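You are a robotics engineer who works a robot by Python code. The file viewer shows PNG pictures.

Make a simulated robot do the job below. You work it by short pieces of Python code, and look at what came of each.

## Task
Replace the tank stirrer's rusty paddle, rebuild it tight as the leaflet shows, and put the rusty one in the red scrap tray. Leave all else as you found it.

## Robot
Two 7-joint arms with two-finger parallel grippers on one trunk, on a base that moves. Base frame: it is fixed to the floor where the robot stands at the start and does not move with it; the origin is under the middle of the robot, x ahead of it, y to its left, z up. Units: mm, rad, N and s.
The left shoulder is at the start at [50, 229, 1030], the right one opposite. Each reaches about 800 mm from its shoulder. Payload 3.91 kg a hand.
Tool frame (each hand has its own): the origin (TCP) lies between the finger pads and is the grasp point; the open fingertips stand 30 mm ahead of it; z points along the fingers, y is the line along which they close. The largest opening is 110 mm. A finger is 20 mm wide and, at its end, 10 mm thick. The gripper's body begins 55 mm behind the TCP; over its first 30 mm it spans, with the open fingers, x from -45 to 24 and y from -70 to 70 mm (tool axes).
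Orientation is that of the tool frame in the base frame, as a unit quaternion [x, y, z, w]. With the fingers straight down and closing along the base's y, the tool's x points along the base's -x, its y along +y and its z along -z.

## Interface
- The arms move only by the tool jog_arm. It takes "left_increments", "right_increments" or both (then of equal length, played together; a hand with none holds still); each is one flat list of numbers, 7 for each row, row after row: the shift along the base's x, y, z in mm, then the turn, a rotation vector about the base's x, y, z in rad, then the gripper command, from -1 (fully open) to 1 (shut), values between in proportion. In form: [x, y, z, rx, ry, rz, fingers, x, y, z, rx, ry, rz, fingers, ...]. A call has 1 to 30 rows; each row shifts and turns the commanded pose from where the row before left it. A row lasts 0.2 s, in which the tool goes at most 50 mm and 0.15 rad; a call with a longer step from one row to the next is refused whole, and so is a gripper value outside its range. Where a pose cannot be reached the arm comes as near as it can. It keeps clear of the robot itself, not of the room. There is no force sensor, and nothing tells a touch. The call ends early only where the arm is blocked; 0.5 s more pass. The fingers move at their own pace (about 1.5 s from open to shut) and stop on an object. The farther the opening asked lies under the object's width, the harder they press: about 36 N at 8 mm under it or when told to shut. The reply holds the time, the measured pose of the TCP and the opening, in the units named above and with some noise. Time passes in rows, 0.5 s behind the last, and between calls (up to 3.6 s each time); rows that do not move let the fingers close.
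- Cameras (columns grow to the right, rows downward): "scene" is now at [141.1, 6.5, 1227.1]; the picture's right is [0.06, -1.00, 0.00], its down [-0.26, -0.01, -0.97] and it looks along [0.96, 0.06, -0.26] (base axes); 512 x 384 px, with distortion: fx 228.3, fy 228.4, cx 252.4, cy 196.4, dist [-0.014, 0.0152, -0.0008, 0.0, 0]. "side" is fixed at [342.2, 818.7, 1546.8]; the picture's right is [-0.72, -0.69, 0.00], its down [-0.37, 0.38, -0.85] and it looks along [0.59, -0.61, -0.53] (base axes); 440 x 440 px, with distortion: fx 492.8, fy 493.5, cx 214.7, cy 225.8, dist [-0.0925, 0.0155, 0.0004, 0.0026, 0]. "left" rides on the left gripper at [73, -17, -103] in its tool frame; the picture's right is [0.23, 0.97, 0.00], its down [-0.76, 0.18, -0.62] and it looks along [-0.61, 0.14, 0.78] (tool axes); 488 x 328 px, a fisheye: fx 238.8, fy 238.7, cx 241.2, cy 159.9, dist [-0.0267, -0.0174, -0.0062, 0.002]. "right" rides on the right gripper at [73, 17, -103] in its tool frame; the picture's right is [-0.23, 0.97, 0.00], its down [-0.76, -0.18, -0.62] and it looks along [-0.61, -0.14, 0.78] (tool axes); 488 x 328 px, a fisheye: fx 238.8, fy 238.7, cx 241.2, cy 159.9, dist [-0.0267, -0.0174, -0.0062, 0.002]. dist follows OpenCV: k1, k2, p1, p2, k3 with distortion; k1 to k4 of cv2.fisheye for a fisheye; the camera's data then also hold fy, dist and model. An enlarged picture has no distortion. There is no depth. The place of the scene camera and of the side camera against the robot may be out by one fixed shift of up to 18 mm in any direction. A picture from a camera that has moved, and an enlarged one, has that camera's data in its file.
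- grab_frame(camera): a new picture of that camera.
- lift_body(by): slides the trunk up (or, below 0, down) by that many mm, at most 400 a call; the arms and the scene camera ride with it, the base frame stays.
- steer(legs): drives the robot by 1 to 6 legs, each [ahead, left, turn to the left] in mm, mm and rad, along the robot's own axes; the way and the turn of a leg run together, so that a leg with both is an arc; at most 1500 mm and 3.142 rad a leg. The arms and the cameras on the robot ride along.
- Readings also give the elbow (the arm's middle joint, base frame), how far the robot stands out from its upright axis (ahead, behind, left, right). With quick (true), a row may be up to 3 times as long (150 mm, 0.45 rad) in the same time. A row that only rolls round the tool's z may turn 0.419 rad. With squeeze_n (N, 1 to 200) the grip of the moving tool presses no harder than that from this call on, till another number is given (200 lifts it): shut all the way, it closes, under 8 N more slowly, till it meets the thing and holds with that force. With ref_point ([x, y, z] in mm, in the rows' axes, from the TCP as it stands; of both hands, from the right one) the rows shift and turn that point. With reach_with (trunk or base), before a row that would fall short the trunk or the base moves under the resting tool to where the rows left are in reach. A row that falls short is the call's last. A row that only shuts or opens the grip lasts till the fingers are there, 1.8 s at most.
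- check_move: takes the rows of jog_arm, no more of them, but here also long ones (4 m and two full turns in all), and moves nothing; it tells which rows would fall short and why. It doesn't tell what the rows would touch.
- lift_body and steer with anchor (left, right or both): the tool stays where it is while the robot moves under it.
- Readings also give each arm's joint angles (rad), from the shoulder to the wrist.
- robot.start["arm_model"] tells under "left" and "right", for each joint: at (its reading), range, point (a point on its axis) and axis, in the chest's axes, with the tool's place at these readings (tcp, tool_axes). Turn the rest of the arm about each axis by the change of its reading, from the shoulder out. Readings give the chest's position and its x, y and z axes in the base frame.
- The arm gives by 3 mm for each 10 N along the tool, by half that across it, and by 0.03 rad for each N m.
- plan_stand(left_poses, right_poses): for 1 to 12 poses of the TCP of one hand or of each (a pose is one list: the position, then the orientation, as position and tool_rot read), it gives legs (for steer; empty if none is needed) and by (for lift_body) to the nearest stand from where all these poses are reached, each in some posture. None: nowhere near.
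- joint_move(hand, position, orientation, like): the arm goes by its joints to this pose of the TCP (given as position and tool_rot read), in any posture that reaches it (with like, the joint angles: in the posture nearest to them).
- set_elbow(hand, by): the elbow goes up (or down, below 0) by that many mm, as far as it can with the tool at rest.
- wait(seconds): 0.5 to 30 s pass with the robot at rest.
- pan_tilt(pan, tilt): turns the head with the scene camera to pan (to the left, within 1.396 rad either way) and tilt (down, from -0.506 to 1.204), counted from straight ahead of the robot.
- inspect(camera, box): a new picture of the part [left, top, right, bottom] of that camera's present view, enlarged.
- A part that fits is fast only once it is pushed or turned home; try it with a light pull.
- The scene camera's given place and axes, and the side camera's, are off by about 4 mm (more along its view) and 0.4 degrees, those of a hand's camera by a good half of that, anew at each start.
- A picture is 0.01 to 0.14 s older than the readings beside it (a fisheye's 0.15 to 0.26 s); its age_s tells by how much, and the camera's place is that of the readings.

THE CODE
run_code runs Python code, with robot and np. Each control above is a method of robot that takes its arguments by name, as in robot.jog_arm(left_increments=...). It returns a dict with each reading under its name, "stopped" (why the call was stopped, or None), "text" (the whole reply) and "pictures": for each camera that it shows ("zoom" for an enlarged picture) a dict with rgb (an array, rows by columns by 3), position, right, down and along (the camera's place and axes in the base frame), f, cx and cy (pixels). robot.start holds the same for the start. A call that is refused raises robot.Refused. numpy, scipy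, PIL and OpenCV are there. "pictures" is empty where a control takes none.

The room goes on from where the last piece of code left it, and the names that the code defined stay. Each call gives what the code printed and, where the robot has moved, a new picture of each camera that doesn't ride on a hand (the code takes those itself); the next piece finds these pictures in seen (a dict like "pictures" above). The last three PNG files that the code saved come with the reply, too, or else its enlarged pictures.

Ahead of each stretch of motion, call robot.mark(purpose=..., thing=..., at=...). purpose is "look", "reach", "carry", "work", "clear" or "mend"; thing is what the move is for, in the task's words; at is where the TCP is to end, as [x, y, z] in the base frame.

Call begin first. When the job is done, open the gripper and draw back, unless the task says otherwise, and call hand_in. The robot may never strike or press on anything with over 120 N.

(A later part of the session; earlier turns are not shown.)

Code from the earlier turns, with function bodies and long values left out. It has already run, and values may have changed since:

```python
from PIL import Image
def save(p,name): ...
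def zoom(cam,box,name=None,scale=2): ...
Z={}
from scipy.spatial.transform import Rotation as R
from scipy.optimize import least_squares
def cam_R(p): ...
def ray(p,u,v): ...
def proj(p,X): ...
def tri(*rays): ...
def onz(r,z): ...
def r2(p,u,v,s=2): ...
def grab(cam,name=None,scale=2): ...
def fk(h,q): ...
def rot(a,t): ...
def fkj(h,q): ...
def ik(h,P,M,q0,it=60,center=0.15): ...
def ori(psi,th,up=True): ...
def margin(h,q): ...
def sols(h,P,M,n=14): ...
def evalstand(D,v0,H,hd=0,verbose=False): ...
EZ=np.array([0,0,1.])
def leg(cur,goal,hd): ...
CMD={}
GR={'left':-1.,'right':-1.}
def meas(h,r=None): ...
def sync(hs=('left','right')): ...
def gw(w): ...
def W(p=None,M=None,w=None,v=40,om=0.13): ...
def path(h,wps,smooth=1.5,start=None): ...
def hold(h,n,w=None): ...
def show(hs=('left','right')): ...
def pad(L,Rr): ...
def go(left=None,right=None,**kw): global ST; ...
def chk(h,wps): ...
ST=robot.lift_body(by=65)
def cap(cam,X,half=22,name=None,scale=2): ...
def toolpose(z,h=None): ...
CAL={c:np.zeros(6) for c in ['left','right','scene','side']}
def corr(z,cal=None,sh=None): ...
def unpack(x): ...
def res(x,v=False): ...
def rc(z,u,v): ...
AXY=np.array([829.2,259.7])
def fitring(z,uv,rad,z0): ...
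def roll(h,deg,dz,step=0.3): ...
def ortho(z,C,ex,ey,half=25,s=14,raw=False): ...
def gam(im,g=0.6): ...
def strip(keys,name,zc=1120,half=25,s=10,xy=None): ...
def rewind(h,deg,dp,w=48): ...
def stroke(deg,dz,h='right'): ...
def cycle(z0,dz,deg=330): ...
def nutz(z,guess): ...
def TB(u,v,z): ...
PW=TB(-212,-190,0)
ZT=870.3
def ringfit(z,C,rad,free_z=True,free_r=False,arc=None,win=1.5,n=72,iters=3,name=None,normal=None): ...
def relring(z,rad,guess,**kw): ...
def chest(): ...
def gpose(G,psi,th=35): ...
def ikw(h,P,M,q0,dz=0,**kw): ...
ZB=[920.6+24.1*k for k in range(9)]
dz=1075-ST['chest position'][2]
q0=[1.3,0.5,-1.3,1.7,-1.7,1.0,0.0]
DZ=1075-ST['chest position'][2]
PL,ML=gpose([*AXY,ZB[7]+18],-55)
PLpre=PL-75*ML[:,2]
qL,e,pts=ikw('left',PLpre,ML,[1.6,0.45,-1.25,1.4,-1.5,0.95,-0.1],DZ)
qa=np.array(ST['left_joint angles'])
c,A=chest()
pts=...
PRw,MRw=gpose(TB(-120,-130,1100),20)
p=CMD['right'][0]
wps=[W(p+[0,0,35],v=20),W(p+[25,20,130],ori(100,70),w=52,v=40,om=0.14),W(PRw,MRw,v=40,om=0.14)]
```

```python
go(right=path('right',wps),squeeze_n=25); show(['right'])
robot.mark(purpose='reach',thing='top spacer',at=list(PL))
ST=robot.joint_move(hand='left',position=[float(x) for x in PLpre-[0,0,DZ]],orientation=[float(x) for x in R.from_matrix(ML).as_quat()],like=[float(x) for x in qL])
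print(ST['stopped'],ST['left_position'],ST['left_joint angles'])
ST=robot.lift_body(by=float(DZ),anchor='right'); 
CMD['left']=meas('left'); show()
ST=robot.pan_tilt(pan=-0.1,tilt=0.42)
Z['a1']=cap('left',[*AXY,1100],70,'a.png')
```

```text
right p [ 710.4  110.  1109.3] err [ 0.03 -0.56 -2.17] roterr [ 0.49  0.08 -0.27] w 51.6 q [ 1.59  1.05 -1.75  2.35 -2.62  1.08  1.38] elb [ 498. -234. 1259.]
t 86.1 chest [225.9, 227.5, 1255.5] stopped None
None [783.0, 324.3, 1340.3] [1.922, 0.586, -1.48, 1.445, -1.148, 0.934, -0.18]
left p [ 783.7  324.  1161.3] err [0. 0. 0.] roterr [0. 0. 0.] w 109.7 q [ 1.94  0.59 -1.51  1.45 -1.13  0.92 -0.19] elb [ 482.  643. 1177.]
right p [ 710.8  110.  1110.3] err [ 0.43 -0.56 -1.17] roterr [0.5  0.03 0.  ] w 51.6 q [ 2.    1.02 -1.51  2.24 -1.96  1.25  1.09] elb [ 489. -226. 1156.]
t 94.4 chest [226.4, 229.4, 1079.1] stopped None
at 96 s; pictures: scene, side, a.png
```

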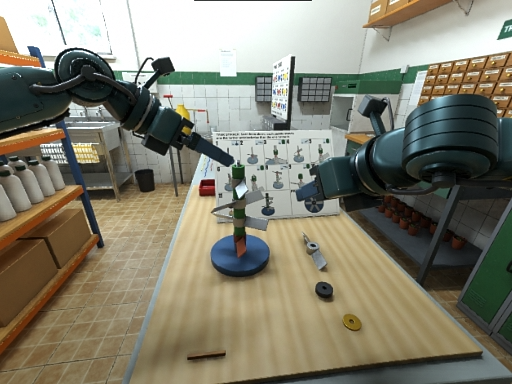

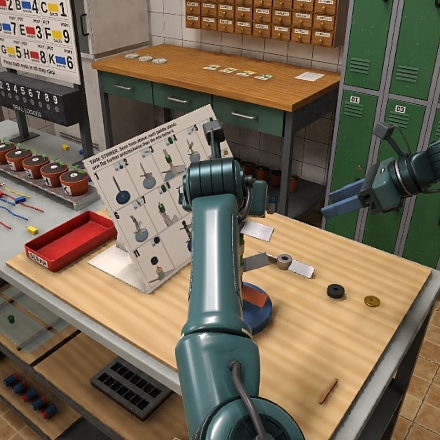

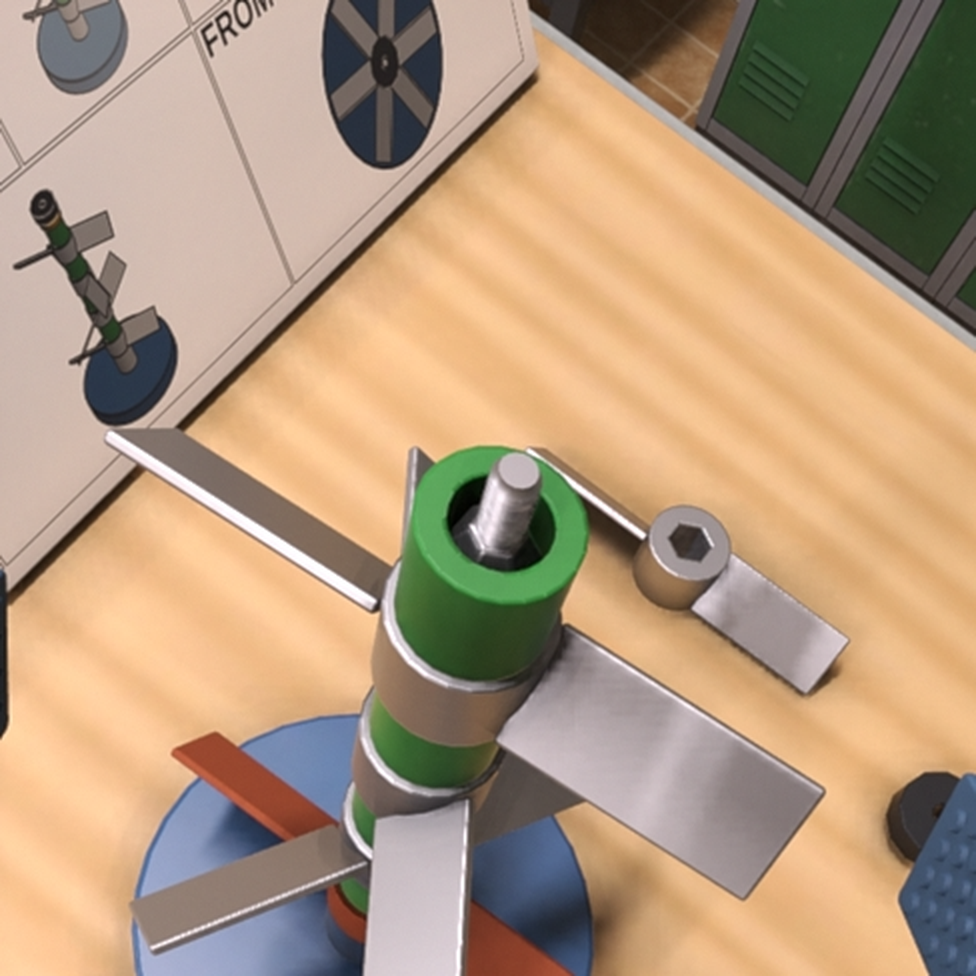

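```python
p,M=meas('left')
Z['a2']=cap('left',p+M@[0,-55,28],20,'a.png'); Z['a3']=cap('left',p+M@[0,55,28],20,'b.png')
Z['a4']=cap('scene',[*AXY,1100],60)
go(left=path('left',[W(PL-35*ML[:,2],ML,60,v=20),W(PL-8*ML[:,2],ML,50,v=12)])); show(['left'])
Z['a5']=cap('left',[*AXY,1110],40,'c.png'); print(toolpose(Z['a5'])[0])
Z['a6']=cap('scene',[*AXY,1110],40)
```

```text
left p [ 817.4  278.4 1121.9] err [ 1.36 -0.09 -1.46] roterr [-0.07  0.11  0.01] w 49.5 q [ 1.87  0.44 -1.54  1.33 -1.18  0.84 -0.19] elb [ 511.  602. 1164.]
t 97.4 chest [226.4, 229.4, 1079.2] stopped None
[ 817.46  280.11 1124.43]
at 97 s; pictures: scene, side, a.png, b.png, c.png
```

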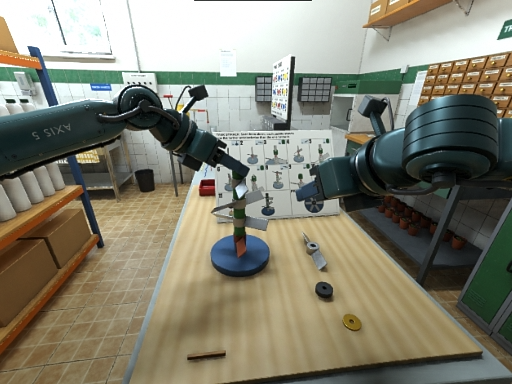

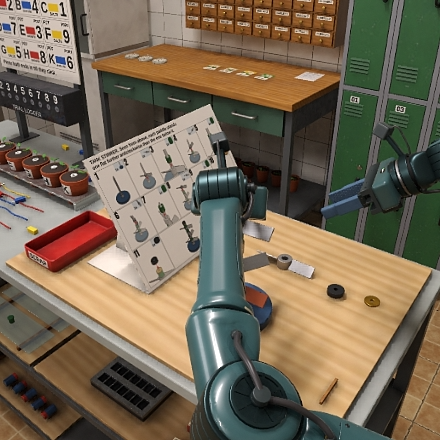

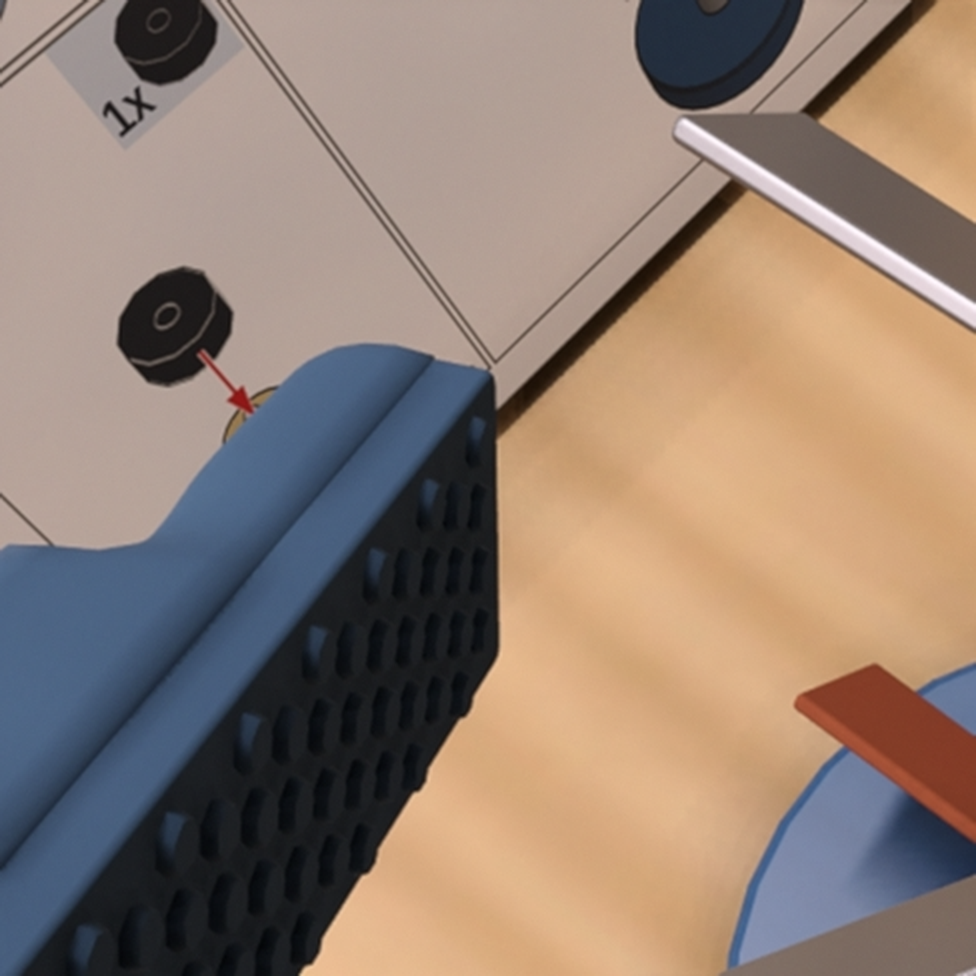

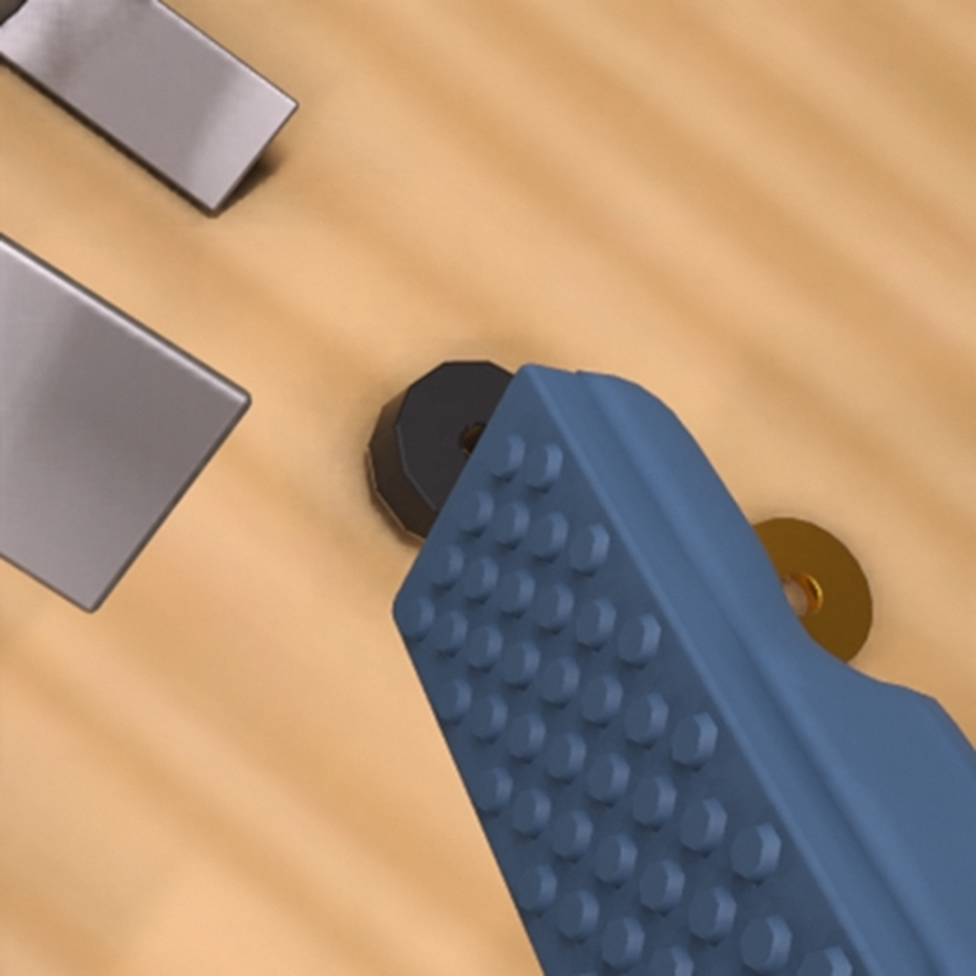

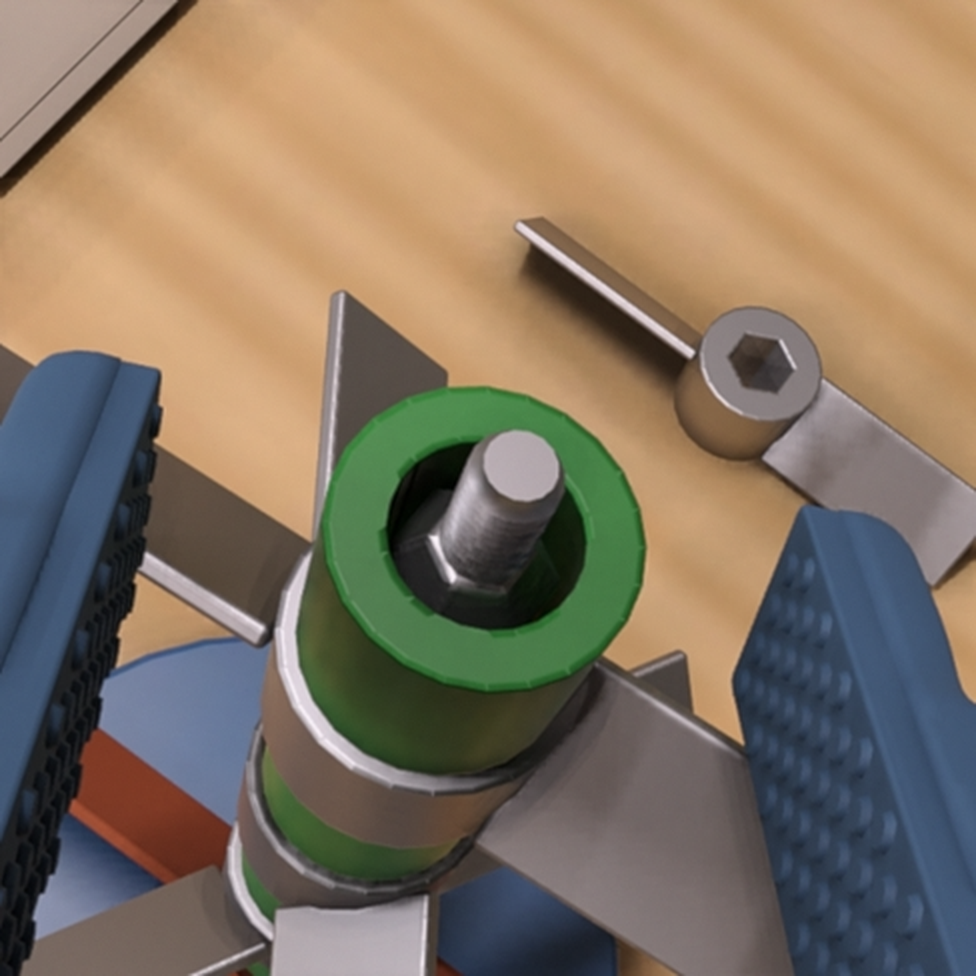

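```python
def sv(z,name,s=2):
    z=Z[z] if isinstance(z,str) else z
    im=Image.fromarray(np.asarray(z['rgb']).astype('uint8')); im.resize((im.width*s,im.height*s),Image.LANCZOS).save(name)
sv('a4','a.png'); sv('a6','b.png')
Z['a7']=cap('left',[*AXY,1000],110,'c.png')
```

```text
at 97 s; pictures: a.png, b.png, c.png
```

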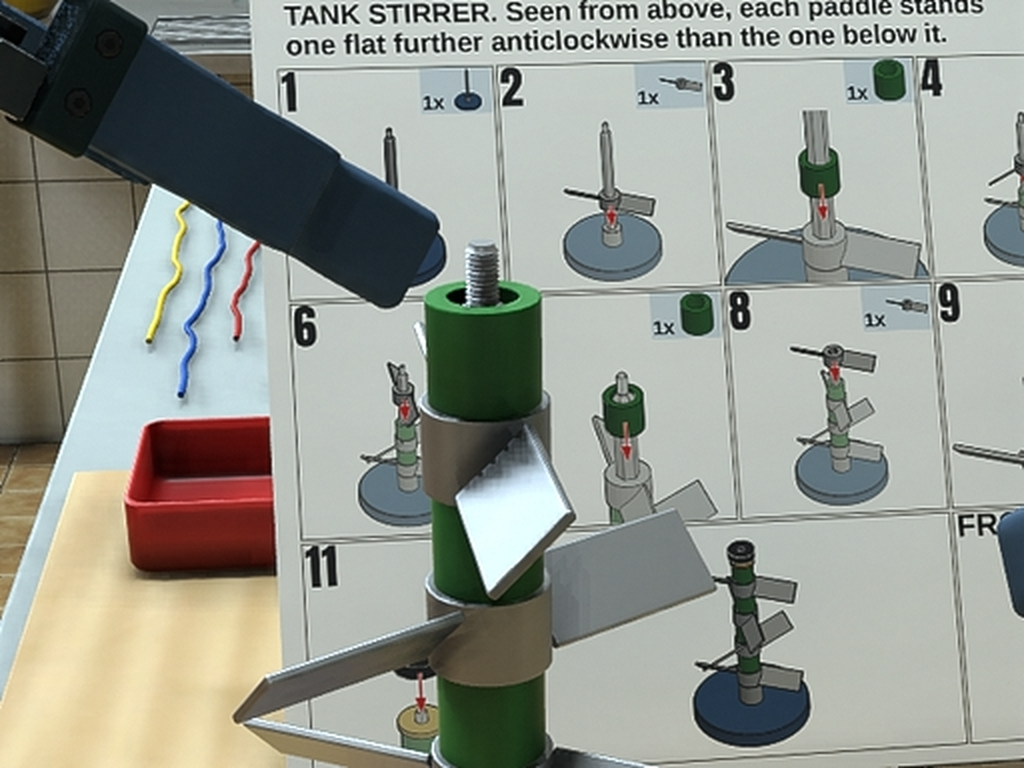

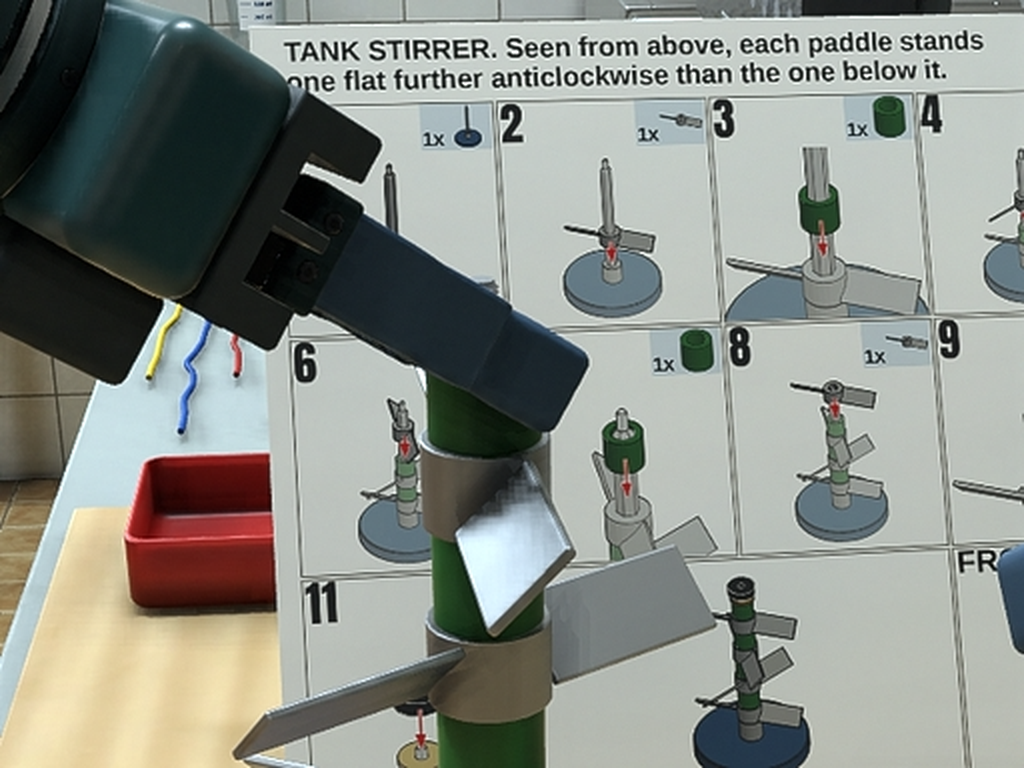

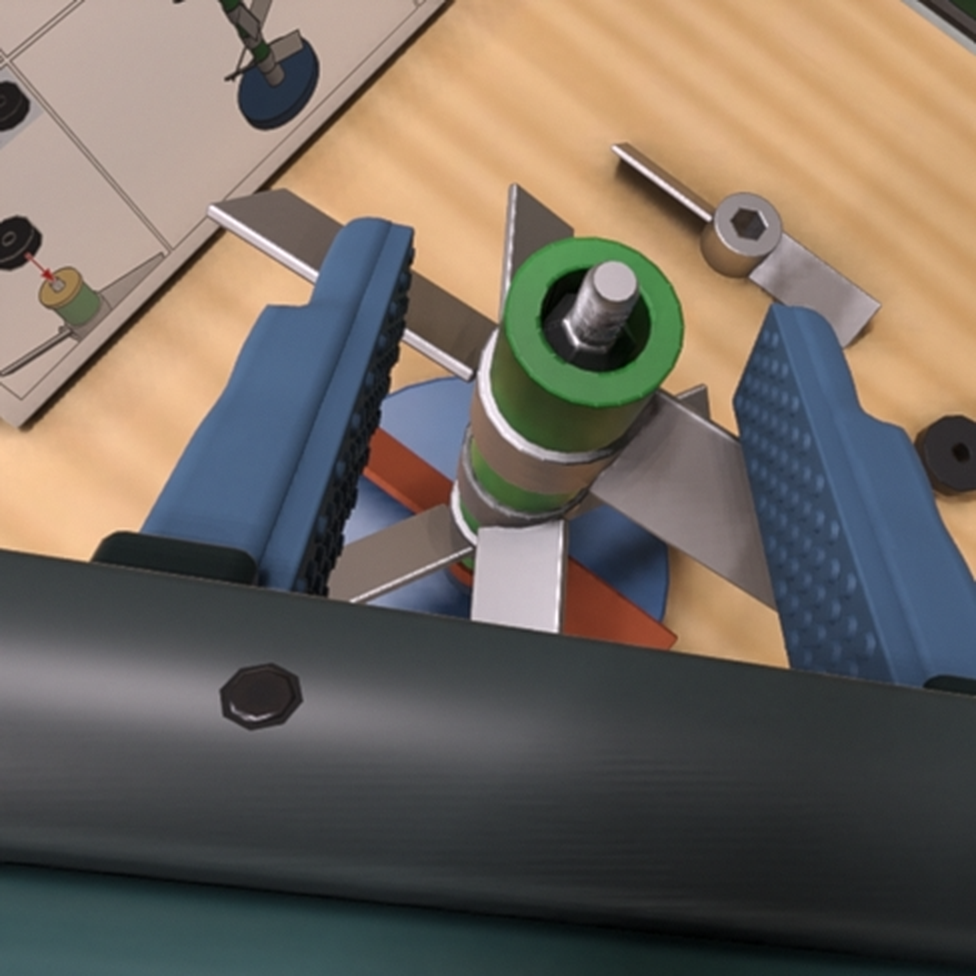

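```python
STUD=np.array([*AXY,1126.7])
fo=[('a2',492,373,1,-1,109.7),('a2',498,657,-1,-1,109.7),('a3',524,365,1,1,109.7),('a3',393,610,-1,1,109.7),('a5',160,370,1,-1,49.5),('a5',804,507,1,1,49.5),('a5',733,688,-1,1,49.5)]
wo=[('a1',518,470,STUD,0,.3),('a5',522,466,STUD,1,.3),('a1',689,541,[848,69.84,893.5],0,1.5),('a5',762,364,[848,69.84,893.5],1,1.5),('a3',213,212,[778.2,69.4,871.6],0,1.5),('a3',297,104,[780.4,52.1,889.6],0,1.5),('a7',962,453,[710.2,78.9,886.3],1,1.5)]
def resL(x,v=False):
    cal=dict(CAL); cal['left']=x[:6]; out=[]
    for k,u,vv,sx,sy,w in fo:
        p,M=toolpose(Z[k]); X=p+M@np.array([sx*9.73,sy*(w/2+0.57),29.94]); c=corr(Z[k],cal); d=np.linalg.norm(X-c['position'])
        r=(proj(c,X)[0]*2+.5-[u,vv])/2/c['f']*d; out.extend(r/0.25)
        if v: print(k,r)
    for k,u,vv,X,i,s in wo:
        p,M=toolpose(Z[k]); e=x[6+6*i:12+6*i]; X=p+R.from_rotvec(-e[3:]/1000).apply(np.array(X)-p-e[:3]); c=corr(Z[k],cal); d=np.linalg.norm(X-c['position'])
        r=(proj(c,X)[0]*2+.5-[u,vv])/2/c['f']*d; out.extend(r/s)
        if v: print('w',k,r)
    out.extend(x[:6]/np.array([1.7,1.7,2.7,4,4,4])); out.extend(x[6:]/np.tile([1.2,1.2,1.2,2.5,2.5,2.5],2))
    return np.array(out)
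s=least_squares(resL,np.zeros(18)); resL(s.x,True); print(s.x); CAL['left']=s.x[:6]
tp,tM=toolpose(Z['a5']); e=s.x[12:15]
print('true tool',tp+e,'cmd',CMD['left'][0])
c,rr,q=ringfit(Z['a5'],np.array([*AXY,1113.6])-e,14,free_z=False,free_r=True,name='a.png'); print(c+e,rr,q)
c,rr,q=ringfit(Z['a5'],np.array([*AXY,1113.6])-e,8.5,free_z=False,free_r=True,name='b.png'); print(c+e,rr,q)
```

```text
a2 [-0.49 -0.17]
a2 [-0.58  0.32]
a3 [1.21 0.06]
a3 [0.79 0.52]
a5 [2.81 0.52]
a5 [-1.89 -0.63]
a5 [-2.07 -0.65]
w a1 [ 0.12 -0.03]
w a5 [ 0.09 -0.07]
w a1 [0.56 0.2 ]
w a5 [ 0.19 -0.31]
w a3 [-0.43 -0.24]
w a3 [-0.53  0.37]
w a7 [-0.36  0.84]
[-0.64 -2.93  6.05 -1.2  -2.74  3.15 -1.13 -1.41  0.47  0.19 -0.07 -0.64 -0.45 -1.42  0.72  0.4  -0.04 -0.52]
true tool [ 817.01  278.69 1125.16] cmd [ 816.04  278.49 1123.36]
[ 829.43  259.77 1113.6 ] 13.730326648154769 0.9166666666666666
[ 829.42  259.75 1113.6 ] 8.497144641832394 0.9166666666666666
at 97 s; pictures: a.png, b.png
```

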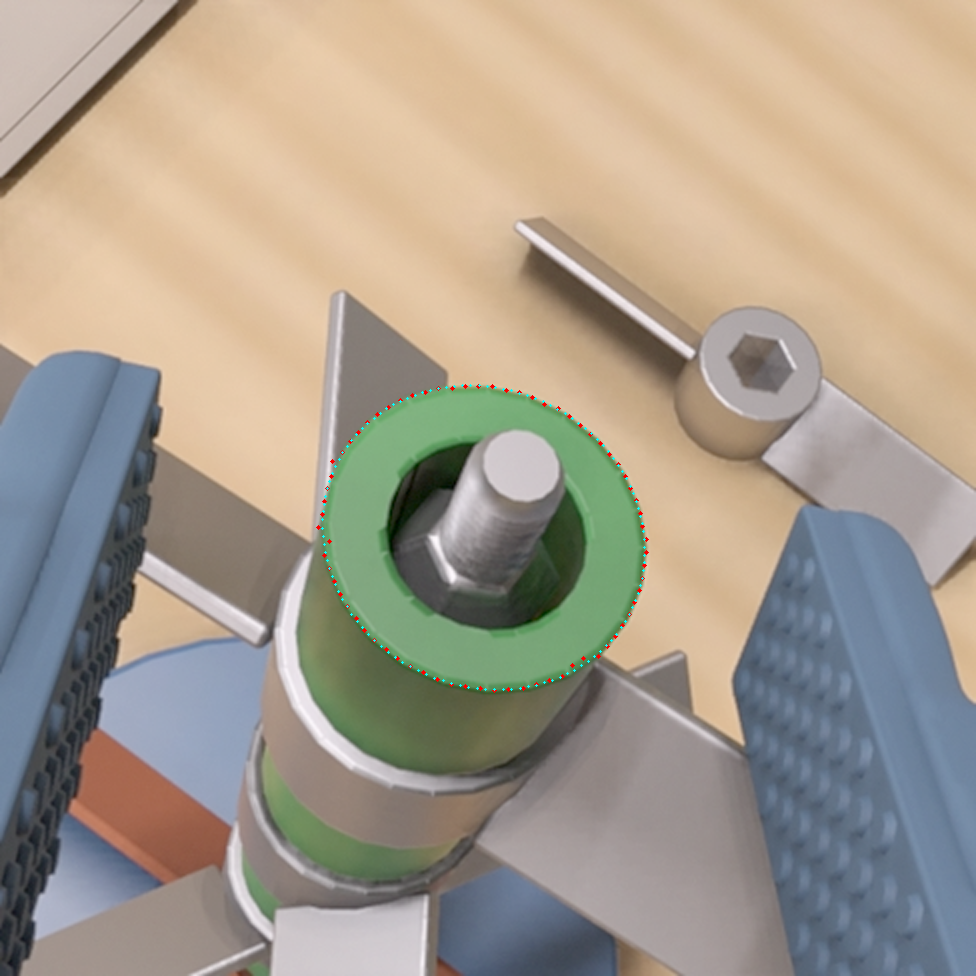

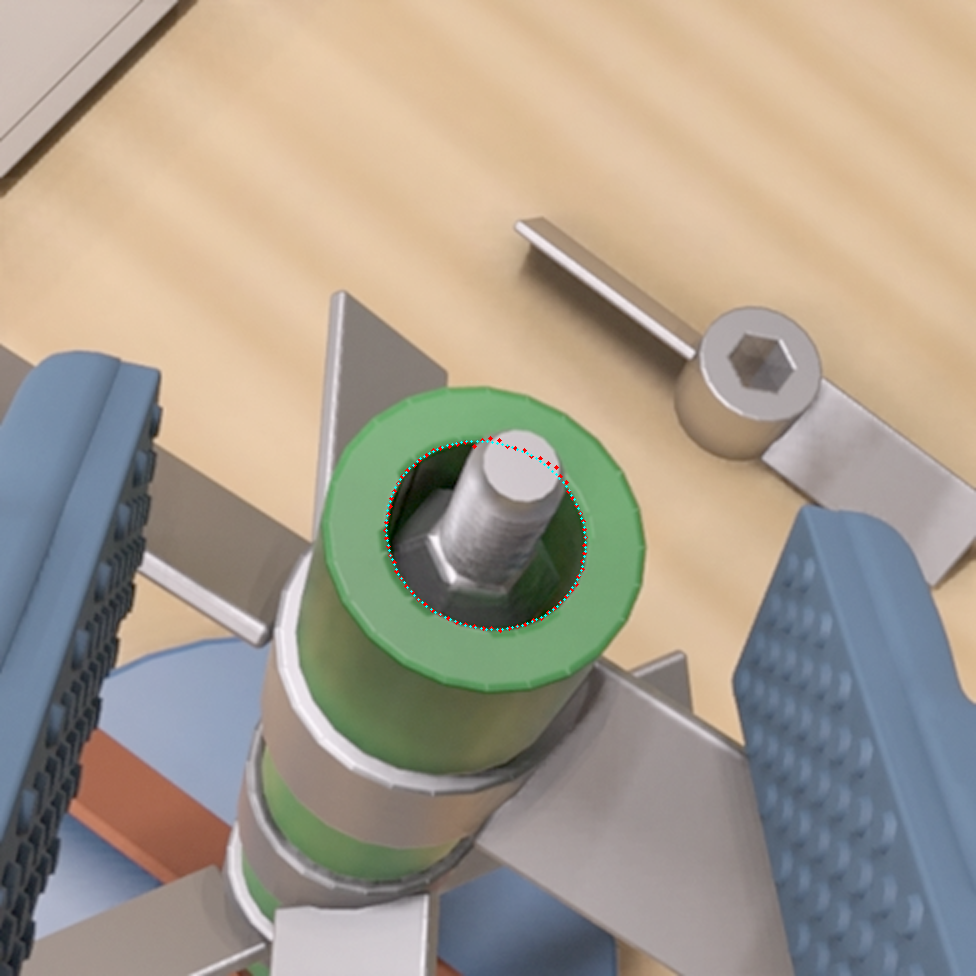

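```python
fo=[('a2',492,373,1,-1,0),('a2',498,657,-1,-1,0),('a3',524,365,1,1,0),('a3',393,610,-1,1,0),('a5',160,370,1,-1,1),('a5',804,507,1,1,1),('a5',733,688,-1,1,1),('a7',414,228,1,-1,2),('a7',775,305,1,1,2),('a7',733,401,-1,1,2)]
def resL(x,v=False):
    cal=dict(CAL); cal['left']=x[:6]; out=[]; ws=[109.7,x[18],x[19]]
    for k,u,vv,sx,sy,w in fo:
        p,M=toolpose(Z[k]); X=p+M@np.array([sx*9.73,sy*(ws[w]/2+0.57),29.94]); c=corr(Z[k],cal); d=np.linalg.norm(X-c['position'])
        r=(proj(c,X)[0]*2+.5-[u,vv])/2/c['f']*d; out.extend(r/0.25)
        if v: print(k,r)
    for k,u,vv,X,i,s in wo:
        p,M=toolpose(Z[k]); e=x[6+6*i:12+6*i]; X=p+R.from_rotvec(-e[3:]/1000).apply(np.array(X)-p-e[:3]); c=corr(Z[k],cal); d=np.linalg.norm(X-c['position'])
        r=(proj(c,X)[0]*2+.5-[u,vv])/2/c['f']*d; out.extend(r/s)
        if v: print('w',k,r)
    out.extend(x[:6]/np.array([1.7,1.7,2.7,4,4,4])); out.extend(x[6:18]/np.tile([1.2,1.2,1.2,2.5,2.5,2.5],2))
    return np.array(out)
s=least_squares(resL,np.r_[np.zeros(18),50,50]); resL(s.x,True); print(s.x); CAL['left']=s.x[:6]
tp,tM=toolpose(Z['a5']); e=s.x[12:15]
print('true tool',tp+e,'cmd',CMD['left'][0], Z['a5']['age_s'],Z['a7']['age_s'],toolpose(Z['a7'])[0])
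c,rr,q=ringfit(Z['a5'],np.array([*AXY,1113.6])-e,14,free_z=False,free_r=True); print(c+e,rr,q)
c,rr,q=ringfit(Z['a5'],np.array([*AXY,1113.6])-e,8.5,free_z=False,free_r=True); print(c+e,rr,q)
```

```text
a2 [ 0.12 -0.03]
a2 [-0.01  0.18]
a3 [ 0.09 -0.01]
a3 [-0.2   0.23]
a5 [ 0.01 -0.02]
a5 [ 0.12 -0.09]
a5 [-0.01 -0.39]
a7 [-0.1  -0.04]
a7 [-0.2  -0.19]
a7 [0.06 0.34]
w a1 [ 0.12 -0.01]
w a5 [ 0.09 -0.08]
w a1 [0.66 0.25]
w a5 [ 0.29 -0.09]
w a3 [-0.57 -0.37]
w a3 [-0.71  0.34]
w a7 [-0.81  0.72]
[-0.25 -2.5   4.05 -1.02 -3.28  1.79 -1.16 -1.14  0.19  0.39 -0.2  -0.48 -0.17 -1.26  0.54  0.74 -0.25 -0.44 55.07 55.21]
true tool [ 817.29  278.85 1124.97] cmd [ 816.04  278.49 1123.36] 0.241 0.241 [ 817.46  280.11 1124.43]
[ 829.41  259.87 1113.6 ] 13.913018632330449 0.9166666666666666
[ 829.38  259.84 1113.6 ] 8.609931318759115 0.8888888888888888
at 97 s; pictures: none, as the robot has not moved
```

```python
def path(h,wps,smooth=1.5,start=None):
    p0,M0=start or CMD[h]; g0=GR[h]; N=20
    Ps=[p0];Qs=[R.from_matrix(M0).as_quat()];Gs=[None]
    for wp in wps:
        p1=p0 if wp['p'] is None else np.array(wp['p'],float); M1=M0 if wp['M'] is None else wp['M']; g1=g0 if wp['w'] is None else gw(wp['w'])
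        rv=R.from_matrix(M1@M0.T).as_rotvec()
        n=max(1,int(np.ceil(N*max(np.linalg.norm(p1-p0)/wp['v'],np.linalg.norm(rv)/wp['om']))))
        for s in np.arange(1,n+1)/n:
            Ps.append(p0+(p1-p0)*s); q=(R.from_rotvec(rv*s)*R.from_matrix(M0)).as_quat()
            Qs.append(q if q@Qs[-1]>0 else -q); Gs.append(g1)
        p0,M0,g0=p1,M1,g1
    Gs[0]=Gs[1]; A=np.c_[np.array(Ps),np.array(Qs)]
    k=max(1,int(smooth*N)); A=np.vstack([np.repeat(A[:1],k-1,0),A,np.repeat(A[-1:],k-1,0)])
    c=np.vstack([np.zeros(7),np.cumsum(A,0)]); A=(c[k:]-c[:-k])/k
    n=max(1,int(np.ceil((len(A)-1)/N))); idx=np.linspace(0,len(A)-1,n+1)
    A=np.array([np.interp(idx,np.arange(len(A)),A[:,j]) for j in range(7)]).T
    g=np.array([Gs[int(np.clip(i-k//2,0,len(Gs)-1))] for i in idx[1:]])
    Rs=R.from_quat(A[:,3:7]); return np.c_[np.diff(A[:,:3],axis=0),(Rs[1:]*Rs[:-1].inv()).as_rotvec(),g]
RS=13.9; RH=15.7
def look(h,rad,guess=None,name='a.png',half=32,win=3.0,arc=None,free_z=True):
    """offset (base axes) from the grip point to the point 6 mm under the part's top centre"""
    M=CMD[h][1]; g=20*M[:,2]+[0,0,6]+(0 if guess is None else np.array(guess))
    tp,_=toolpose(grab(h),h); z=cap(h,tp+g,half); tp,tM=toolpose(z)
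    c,rr,q=ringfit(z,tp+g,rad,win=win,iters=4,name=name,arc=arc,free_z=free_z)
    d=c-tp-[0,0,6]-20*tM[:,2]; hd=np.r_[tM[:2,2],0]; hd/=np.linalg.norm(hd)
    print(h,'offset',d,'ahead %.2f left %.2f'%(d@hd,d@np.cross(EZ,hd)),'inl %.2f'%q,'top',c); return d,z
d,z=look('left',RS,PL-CMD['left'][0])
go(left=path('left',[W(CMD['left'][0]+d,v=6)])); show(['left'])
d,z=look('left',RS); Z['b1']=cap('scene',[*AXY,1100],40,'b.png')
```

```text
left offset [ 2.7  -5.48 -5.77] ahead 6.03 left -0.93 inl 0.96 top [ 829.56  261.2  1113.21]
left p [ 819.4  273.2 1118.5] err [0.66 0.19 0.91] roterr [-0.11  0.14  0.1 ] w 49.5 q [ 1.86  0.43 -1.54  1.32 -1.19  0.83 -0.19] elb [ 515.  600. 1164.]
t 98.5 chest [226.4, 229.3, 1079.2] stopped None
left offset [ 0.61 -0.28 -1.27] ahead 0.58 left 0.34 inl 0.86 top [ 830.51  260.45 1112.45]
at 98 s; pictures: scene, side, a.png, b.png
```

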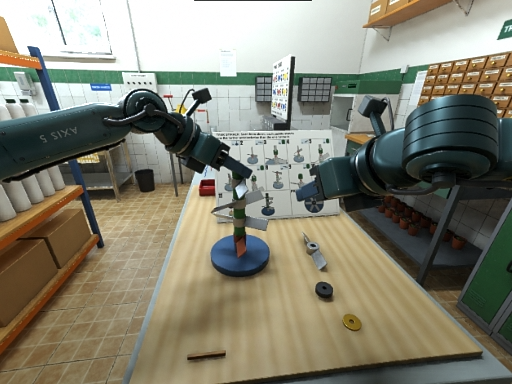

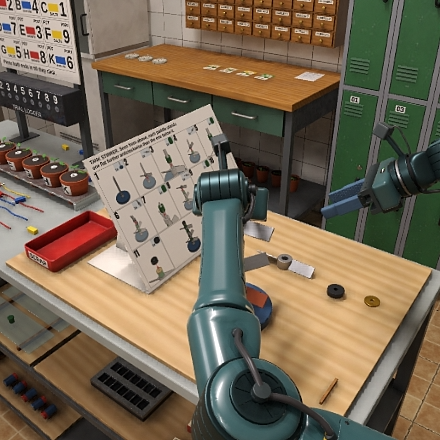

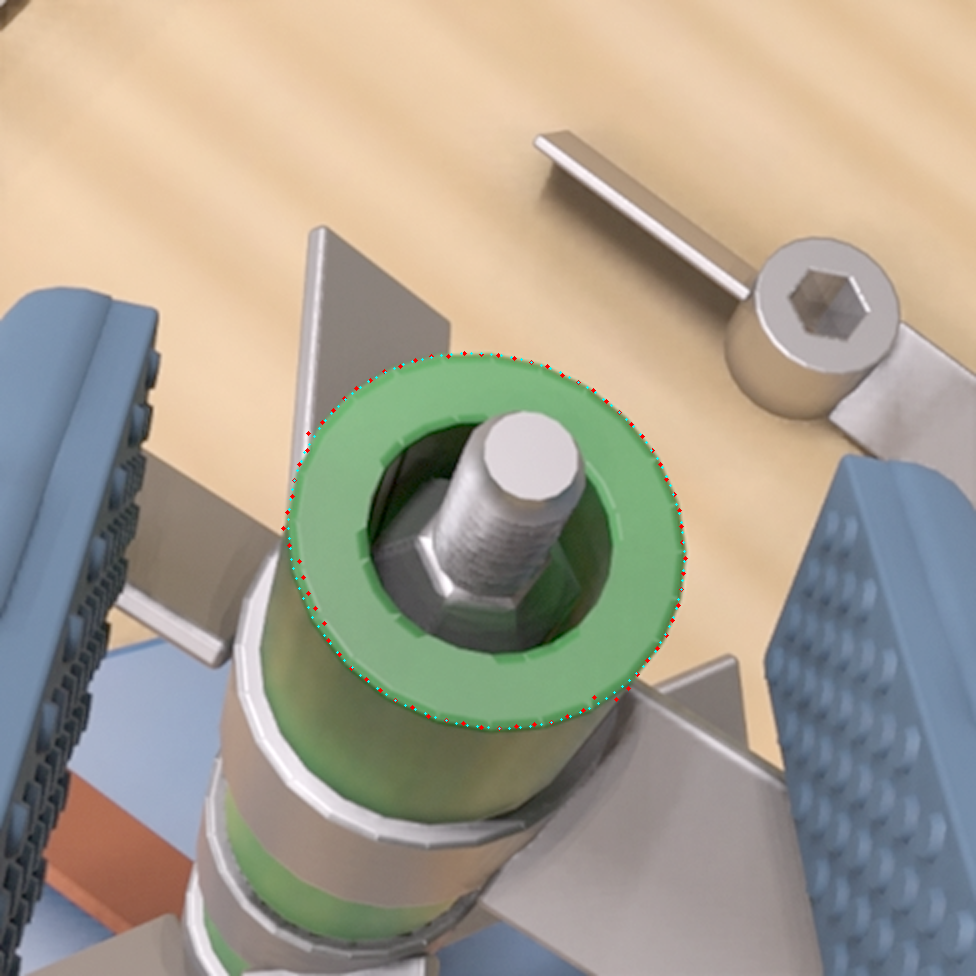

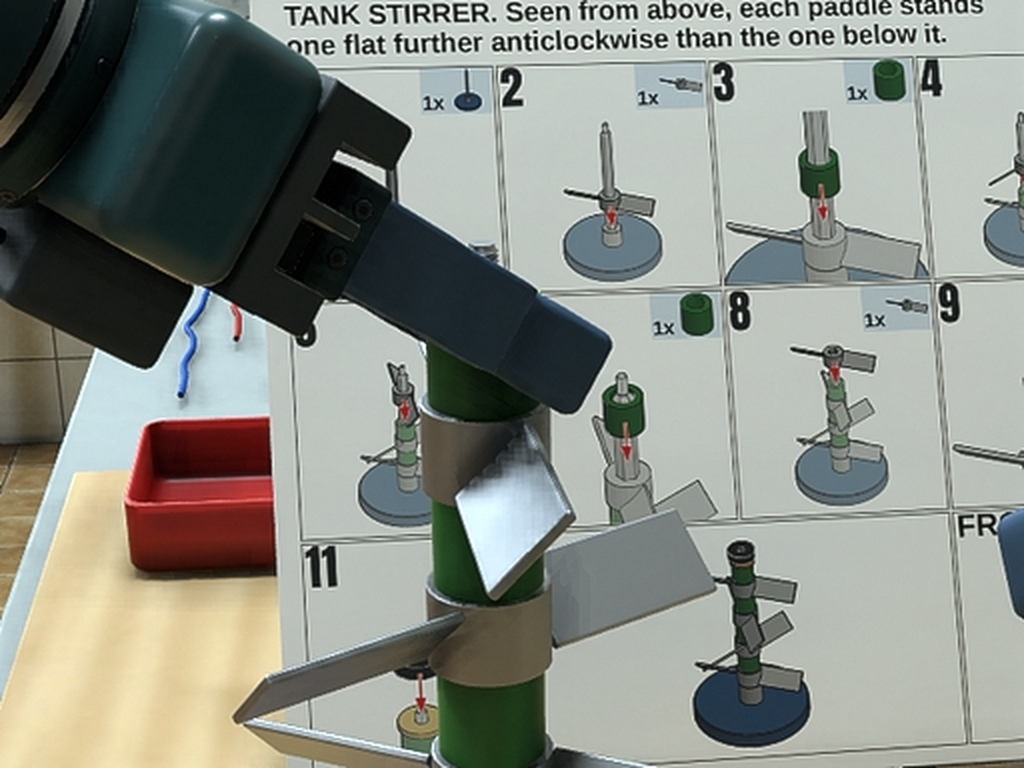

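```python
def delay(h,rows,n): return np.vstack([hold(h,n),rows]) if n>0 else rows
def gp(h): p,M=CMD[h]; return p+20*M[:,2]
def GW(G,psi,w=None,v=40,om=0.13): p,M=gpose(G,psi); return W(p,M,w,v,om)
def hdg(psi): return np.array([np.cos(np.radians(psi)),np.sin(np.radians(psi)),0])
def psi_of(h): M=CMD[h][1]; return float(np.degrees(np.arctan2(M[1,2],M[0,2])))
def approach(G,psi,w=50,short=7,back=70,v=40):
    z=ori(psi,35)[:,2]; G=np.array(G,float)
    return [GW(G-back*z,psi,w,v),GW(G-25*z,psi,None,22),GW(G-short*z,psi,None,12)]
ZG=ZT+18
SPOT={'S4':TB(90,135,0),'S3':TB(15,135,0),'S2':TB(-60,135,0),'P3':TB(-140,85,0),'P4':TB(30,-300,0),'P2':TB(-175,-290,0),'R':TB(-185,-30,0)}
robot.mark(purpose='carry',thing='top spacer',at=list(gpose(SPOT['S4']+[0,0,ZG],-55)[0]))
go(left=hold('left',1,0),squeeze_n=25); print(ST['left_width'])
d,z=look('left',RS,name=None); INH={'S4':d}
G=gp('left'); TAKE={'S4':G.copy()}
wl=[GW([*G[:2],1150],-55,v=14),GW([*G[:2],1168],-55,v=20),GW(TB(35,70,1165),-55,v=35),GW(SPOT['S4']+[0,0,1060],-55,v=45),GW(SPOT['S4']+[0,0,ZG+30],-55,v=42),GW(SPOT['S4']+[0,0,ZG+4],-55,v=14)]
wr=approach([*AXY,ZB[6]+18],9,w=52)
chk('left',wl); chk('right',wr)
L=path('left',wl); Rr=path('right',wr); print(len(L),len(Rr))
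go(left=L,right=delay('right',Rr,len(L)-len(Rr))); show()
Z['c1']=cap('scene',SPOT['S4']+[0,0,885],40,'b.png')
dR,z=look('right',RH,gpose([*AXY,ZB[6]+18],9)[0]-CMD['right'][0])
d,z=look('left',RS,name='c.png')
```

```text
25.0
left offset [ 0.26 -0.42 -0.08] ahead 0.49 left -0.02 inl 0.79 top [ 830.19  260.53 1113.43]
every row is in reach
every row is in reach
17 9
left p [892.2 418.6 905.6] err [-0.65  0.6   1.83] roterr [0.3  0.04 0.38] w 25.0 q [ 1.39  0.5  -1.41  0.94 -1.03  0.82 -0.93] elb [ 510.  621. 1028.]
right p [ 807.9  257.1 1097.1] err [ 0.54  0.86 -1.59] roterr [ 0.22 -0.07 -0.22] w 51.6 q [ 1.93  0.38 -1.61  1.67 -2.15  1.34  1.34] elb [ 585.  -58. 1180.]
t 103.5 chest [225.8, 227.5, 1078.4] stopped None
right offset [ 6.4   2.14 -7.37] ahead 6.65 left 1.10 inl 0.79 top [ 831.18  260.03 1084.7 ]
left offset [ 1.01 -1.99 -3.15] ahead 2.21 left -0.33 inl 0.74 top [902.64 404.25 897.1 ]
at 103 s; pictures: scene, side, b.png, a.png, c.png
```

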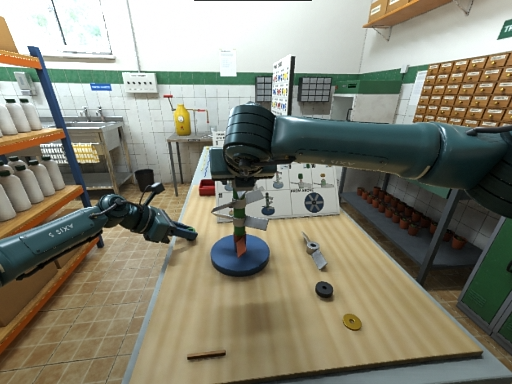

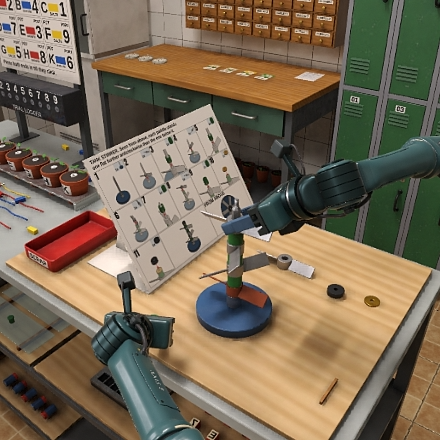

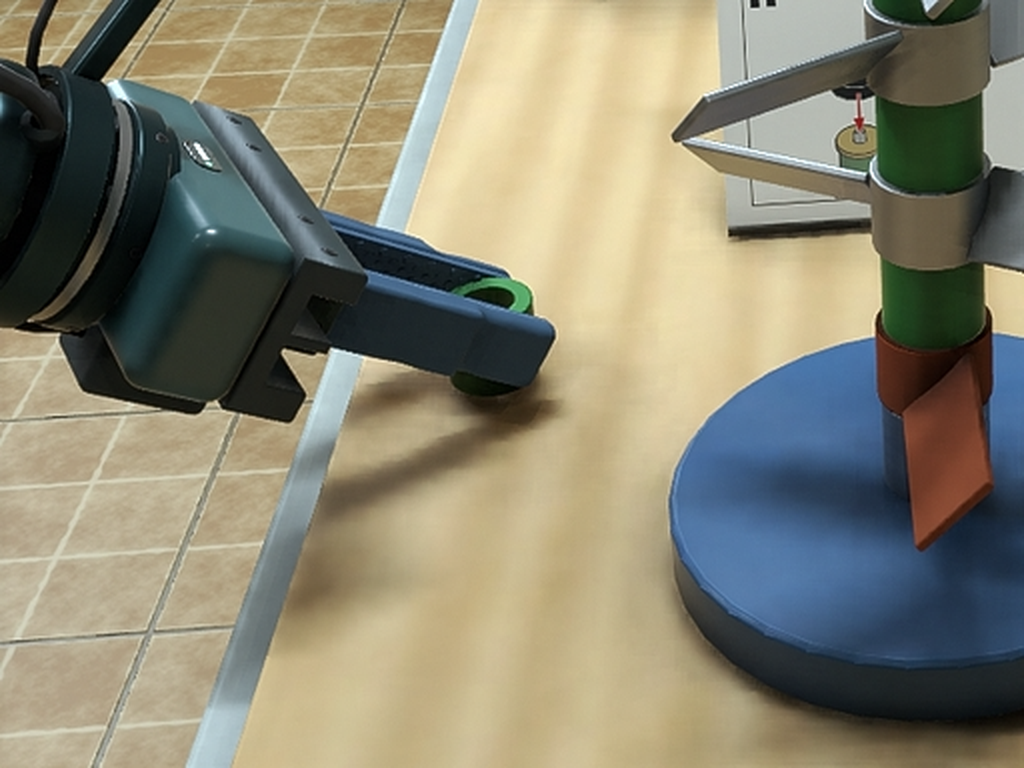

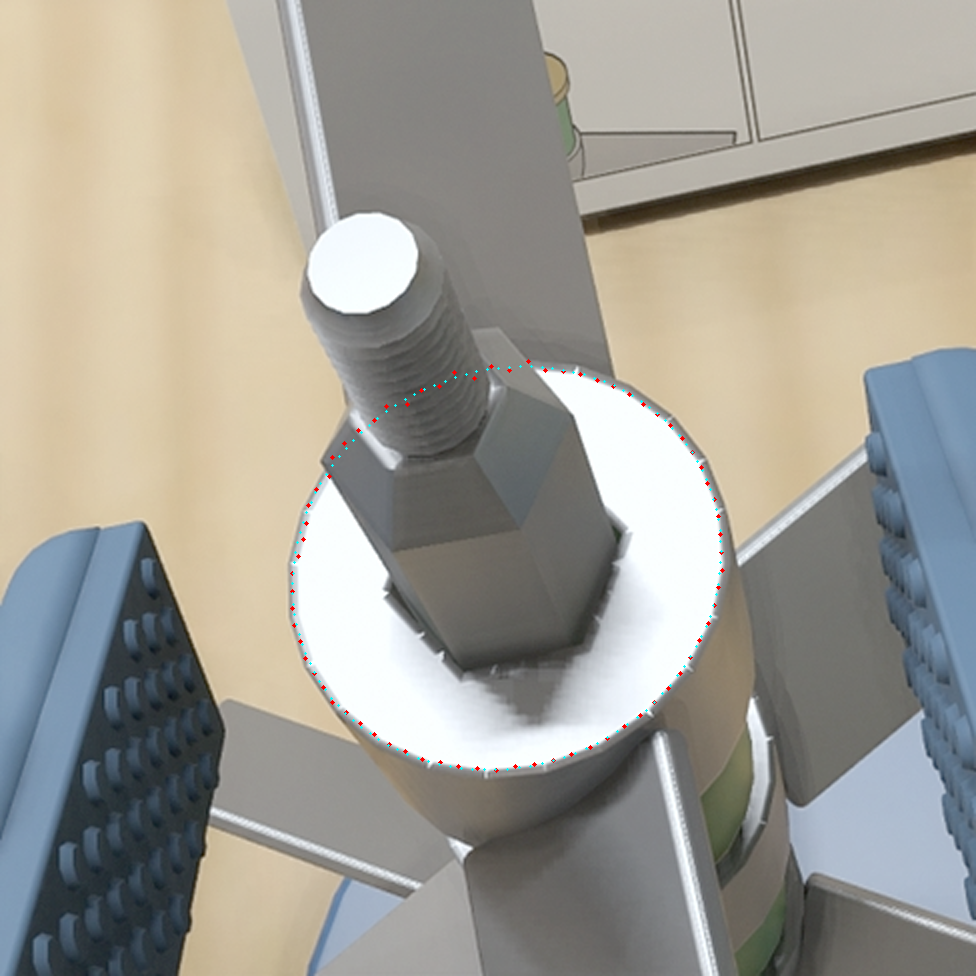

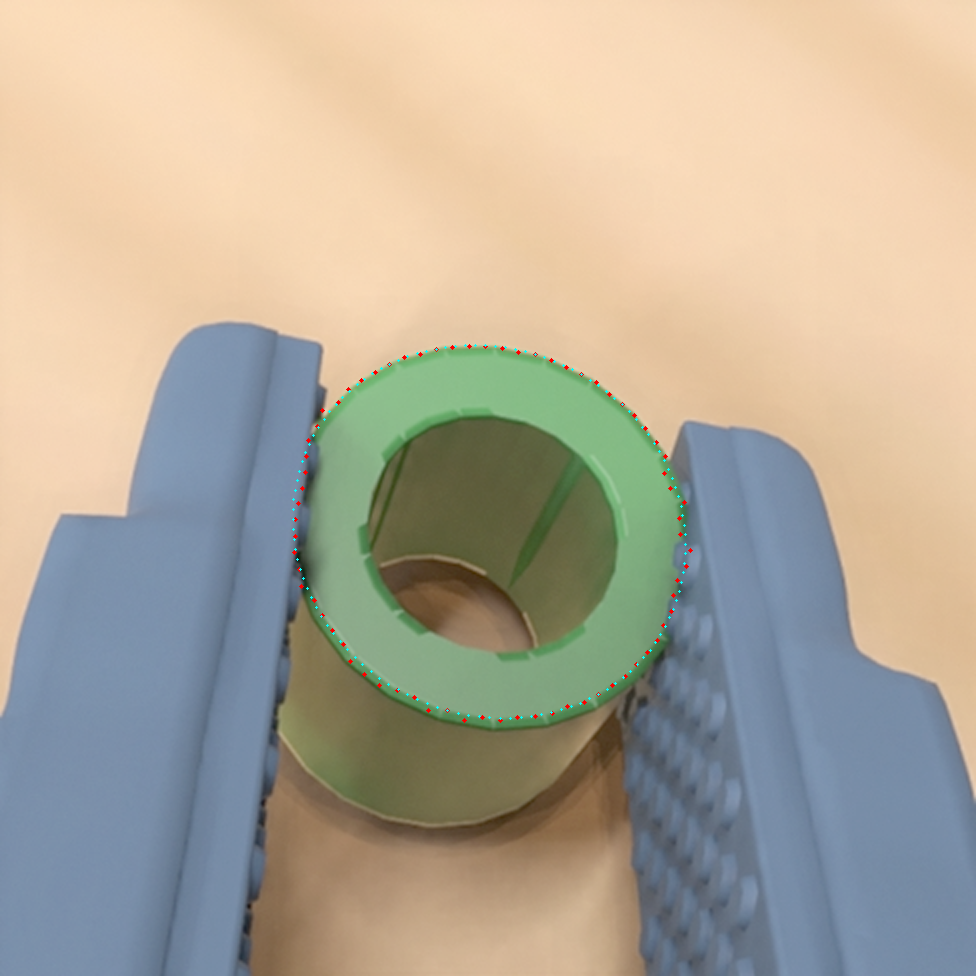

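```python
zR=cap('right',[*AXY,1095],32)
def hexfit(z,uv,zz):
    P=np.array([onz(rc(z,u,v),zz) for u,v in uv])[:,:2]; n=len(P)
    def f(x): 
        a=x[3]+np.arange(n)*np.pi/3; return (P-x[:2]-x[2]*np.c_[np.cos(a),np.sin(a)]).ravel()
    c=P.mean(0); best=min((least_squares(f,np.r_[c,8,a0]) for a0 in np.arange(6)),key=lambda s:s.cost); x=best.x
    return x[:2],x[2],(np.degrees(x[3])+30)%60,np.abs(best.fun).max()
dR,z=look('right',RH,gpose([*AXY,ZB[6]+18],9)[0]-CMD['right'][0],name=None)
tp,tM=toolpose(z); print(tp,CMD['right'][0],ST['right_position'])
print('stud',onz(rc(z,363,263),1126.7))
for zz in [1100,1103,1106]: print(zz,hexfit(z,[(323,462),(392,549),(519,533),(572,415),(499,328)],zz))
print('bore',hexfit(z,[(388,594),(463,675),(585,645),(628,535)],1089.3))
print('hub',ringfit(z,[*AXY,1089.3],RH,free_z=False,free_r=True,win=2.5))
a=onz(rc(z,660,735),1087.5); b=onz(rc(z,708,975),1087.5); print('blade edge heading',np.degrees(np.arctan2(*(a-b)[1::-1])))
a=onz(rc(z,330,222),1087.5); b=onz(rc(z,293,0),1087.5); print('blade edge heading',np.degrees(np.arctan2(*(b-a)[1::-1])))
```

```text
right offset [ 6.61  2.18 -7.94] ahead 6.87 left 1.11 inl 0.72 top [ 831.4   260.07 1084.13]
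[ 808.58  255.28 1097.49] [ 807.36  256.24 1098.69] [807.9, 257.1, 1097.1]
stud [ 829.49  259.31 1126.7 ]
1100 (array([833.2 , 260.92]), np.float64(-8.430230080143017), np.float64(7.13298448438843), np.float64(0.26039711884248185))
1103 (array([831.61, 260.19]), np.float64(-8.21442785574124), np.float64(7.132984490627564), np.float64(0.25373131317306186))
1106 (array([830.01, 259.46]), np.float64(7.998625630755712), np.float64(7.132984493957338), np.float64(0.24706550765909263))
bore (array([828.98, 258.83]), np.float64(-8.567339264233777), np.float64(11.699458221607586), np.float64(0.10651765475779751))
hub (array([ 829.05,  259.05, 1089.3 ]), np.float64(15.121958799937897), 0.7638888888888888)
blade edge heading 11.203345723499503
blade edge heading 11.55521930465119
at 103 s; pictures: 249_zoom.png, 252_zoom.png
```

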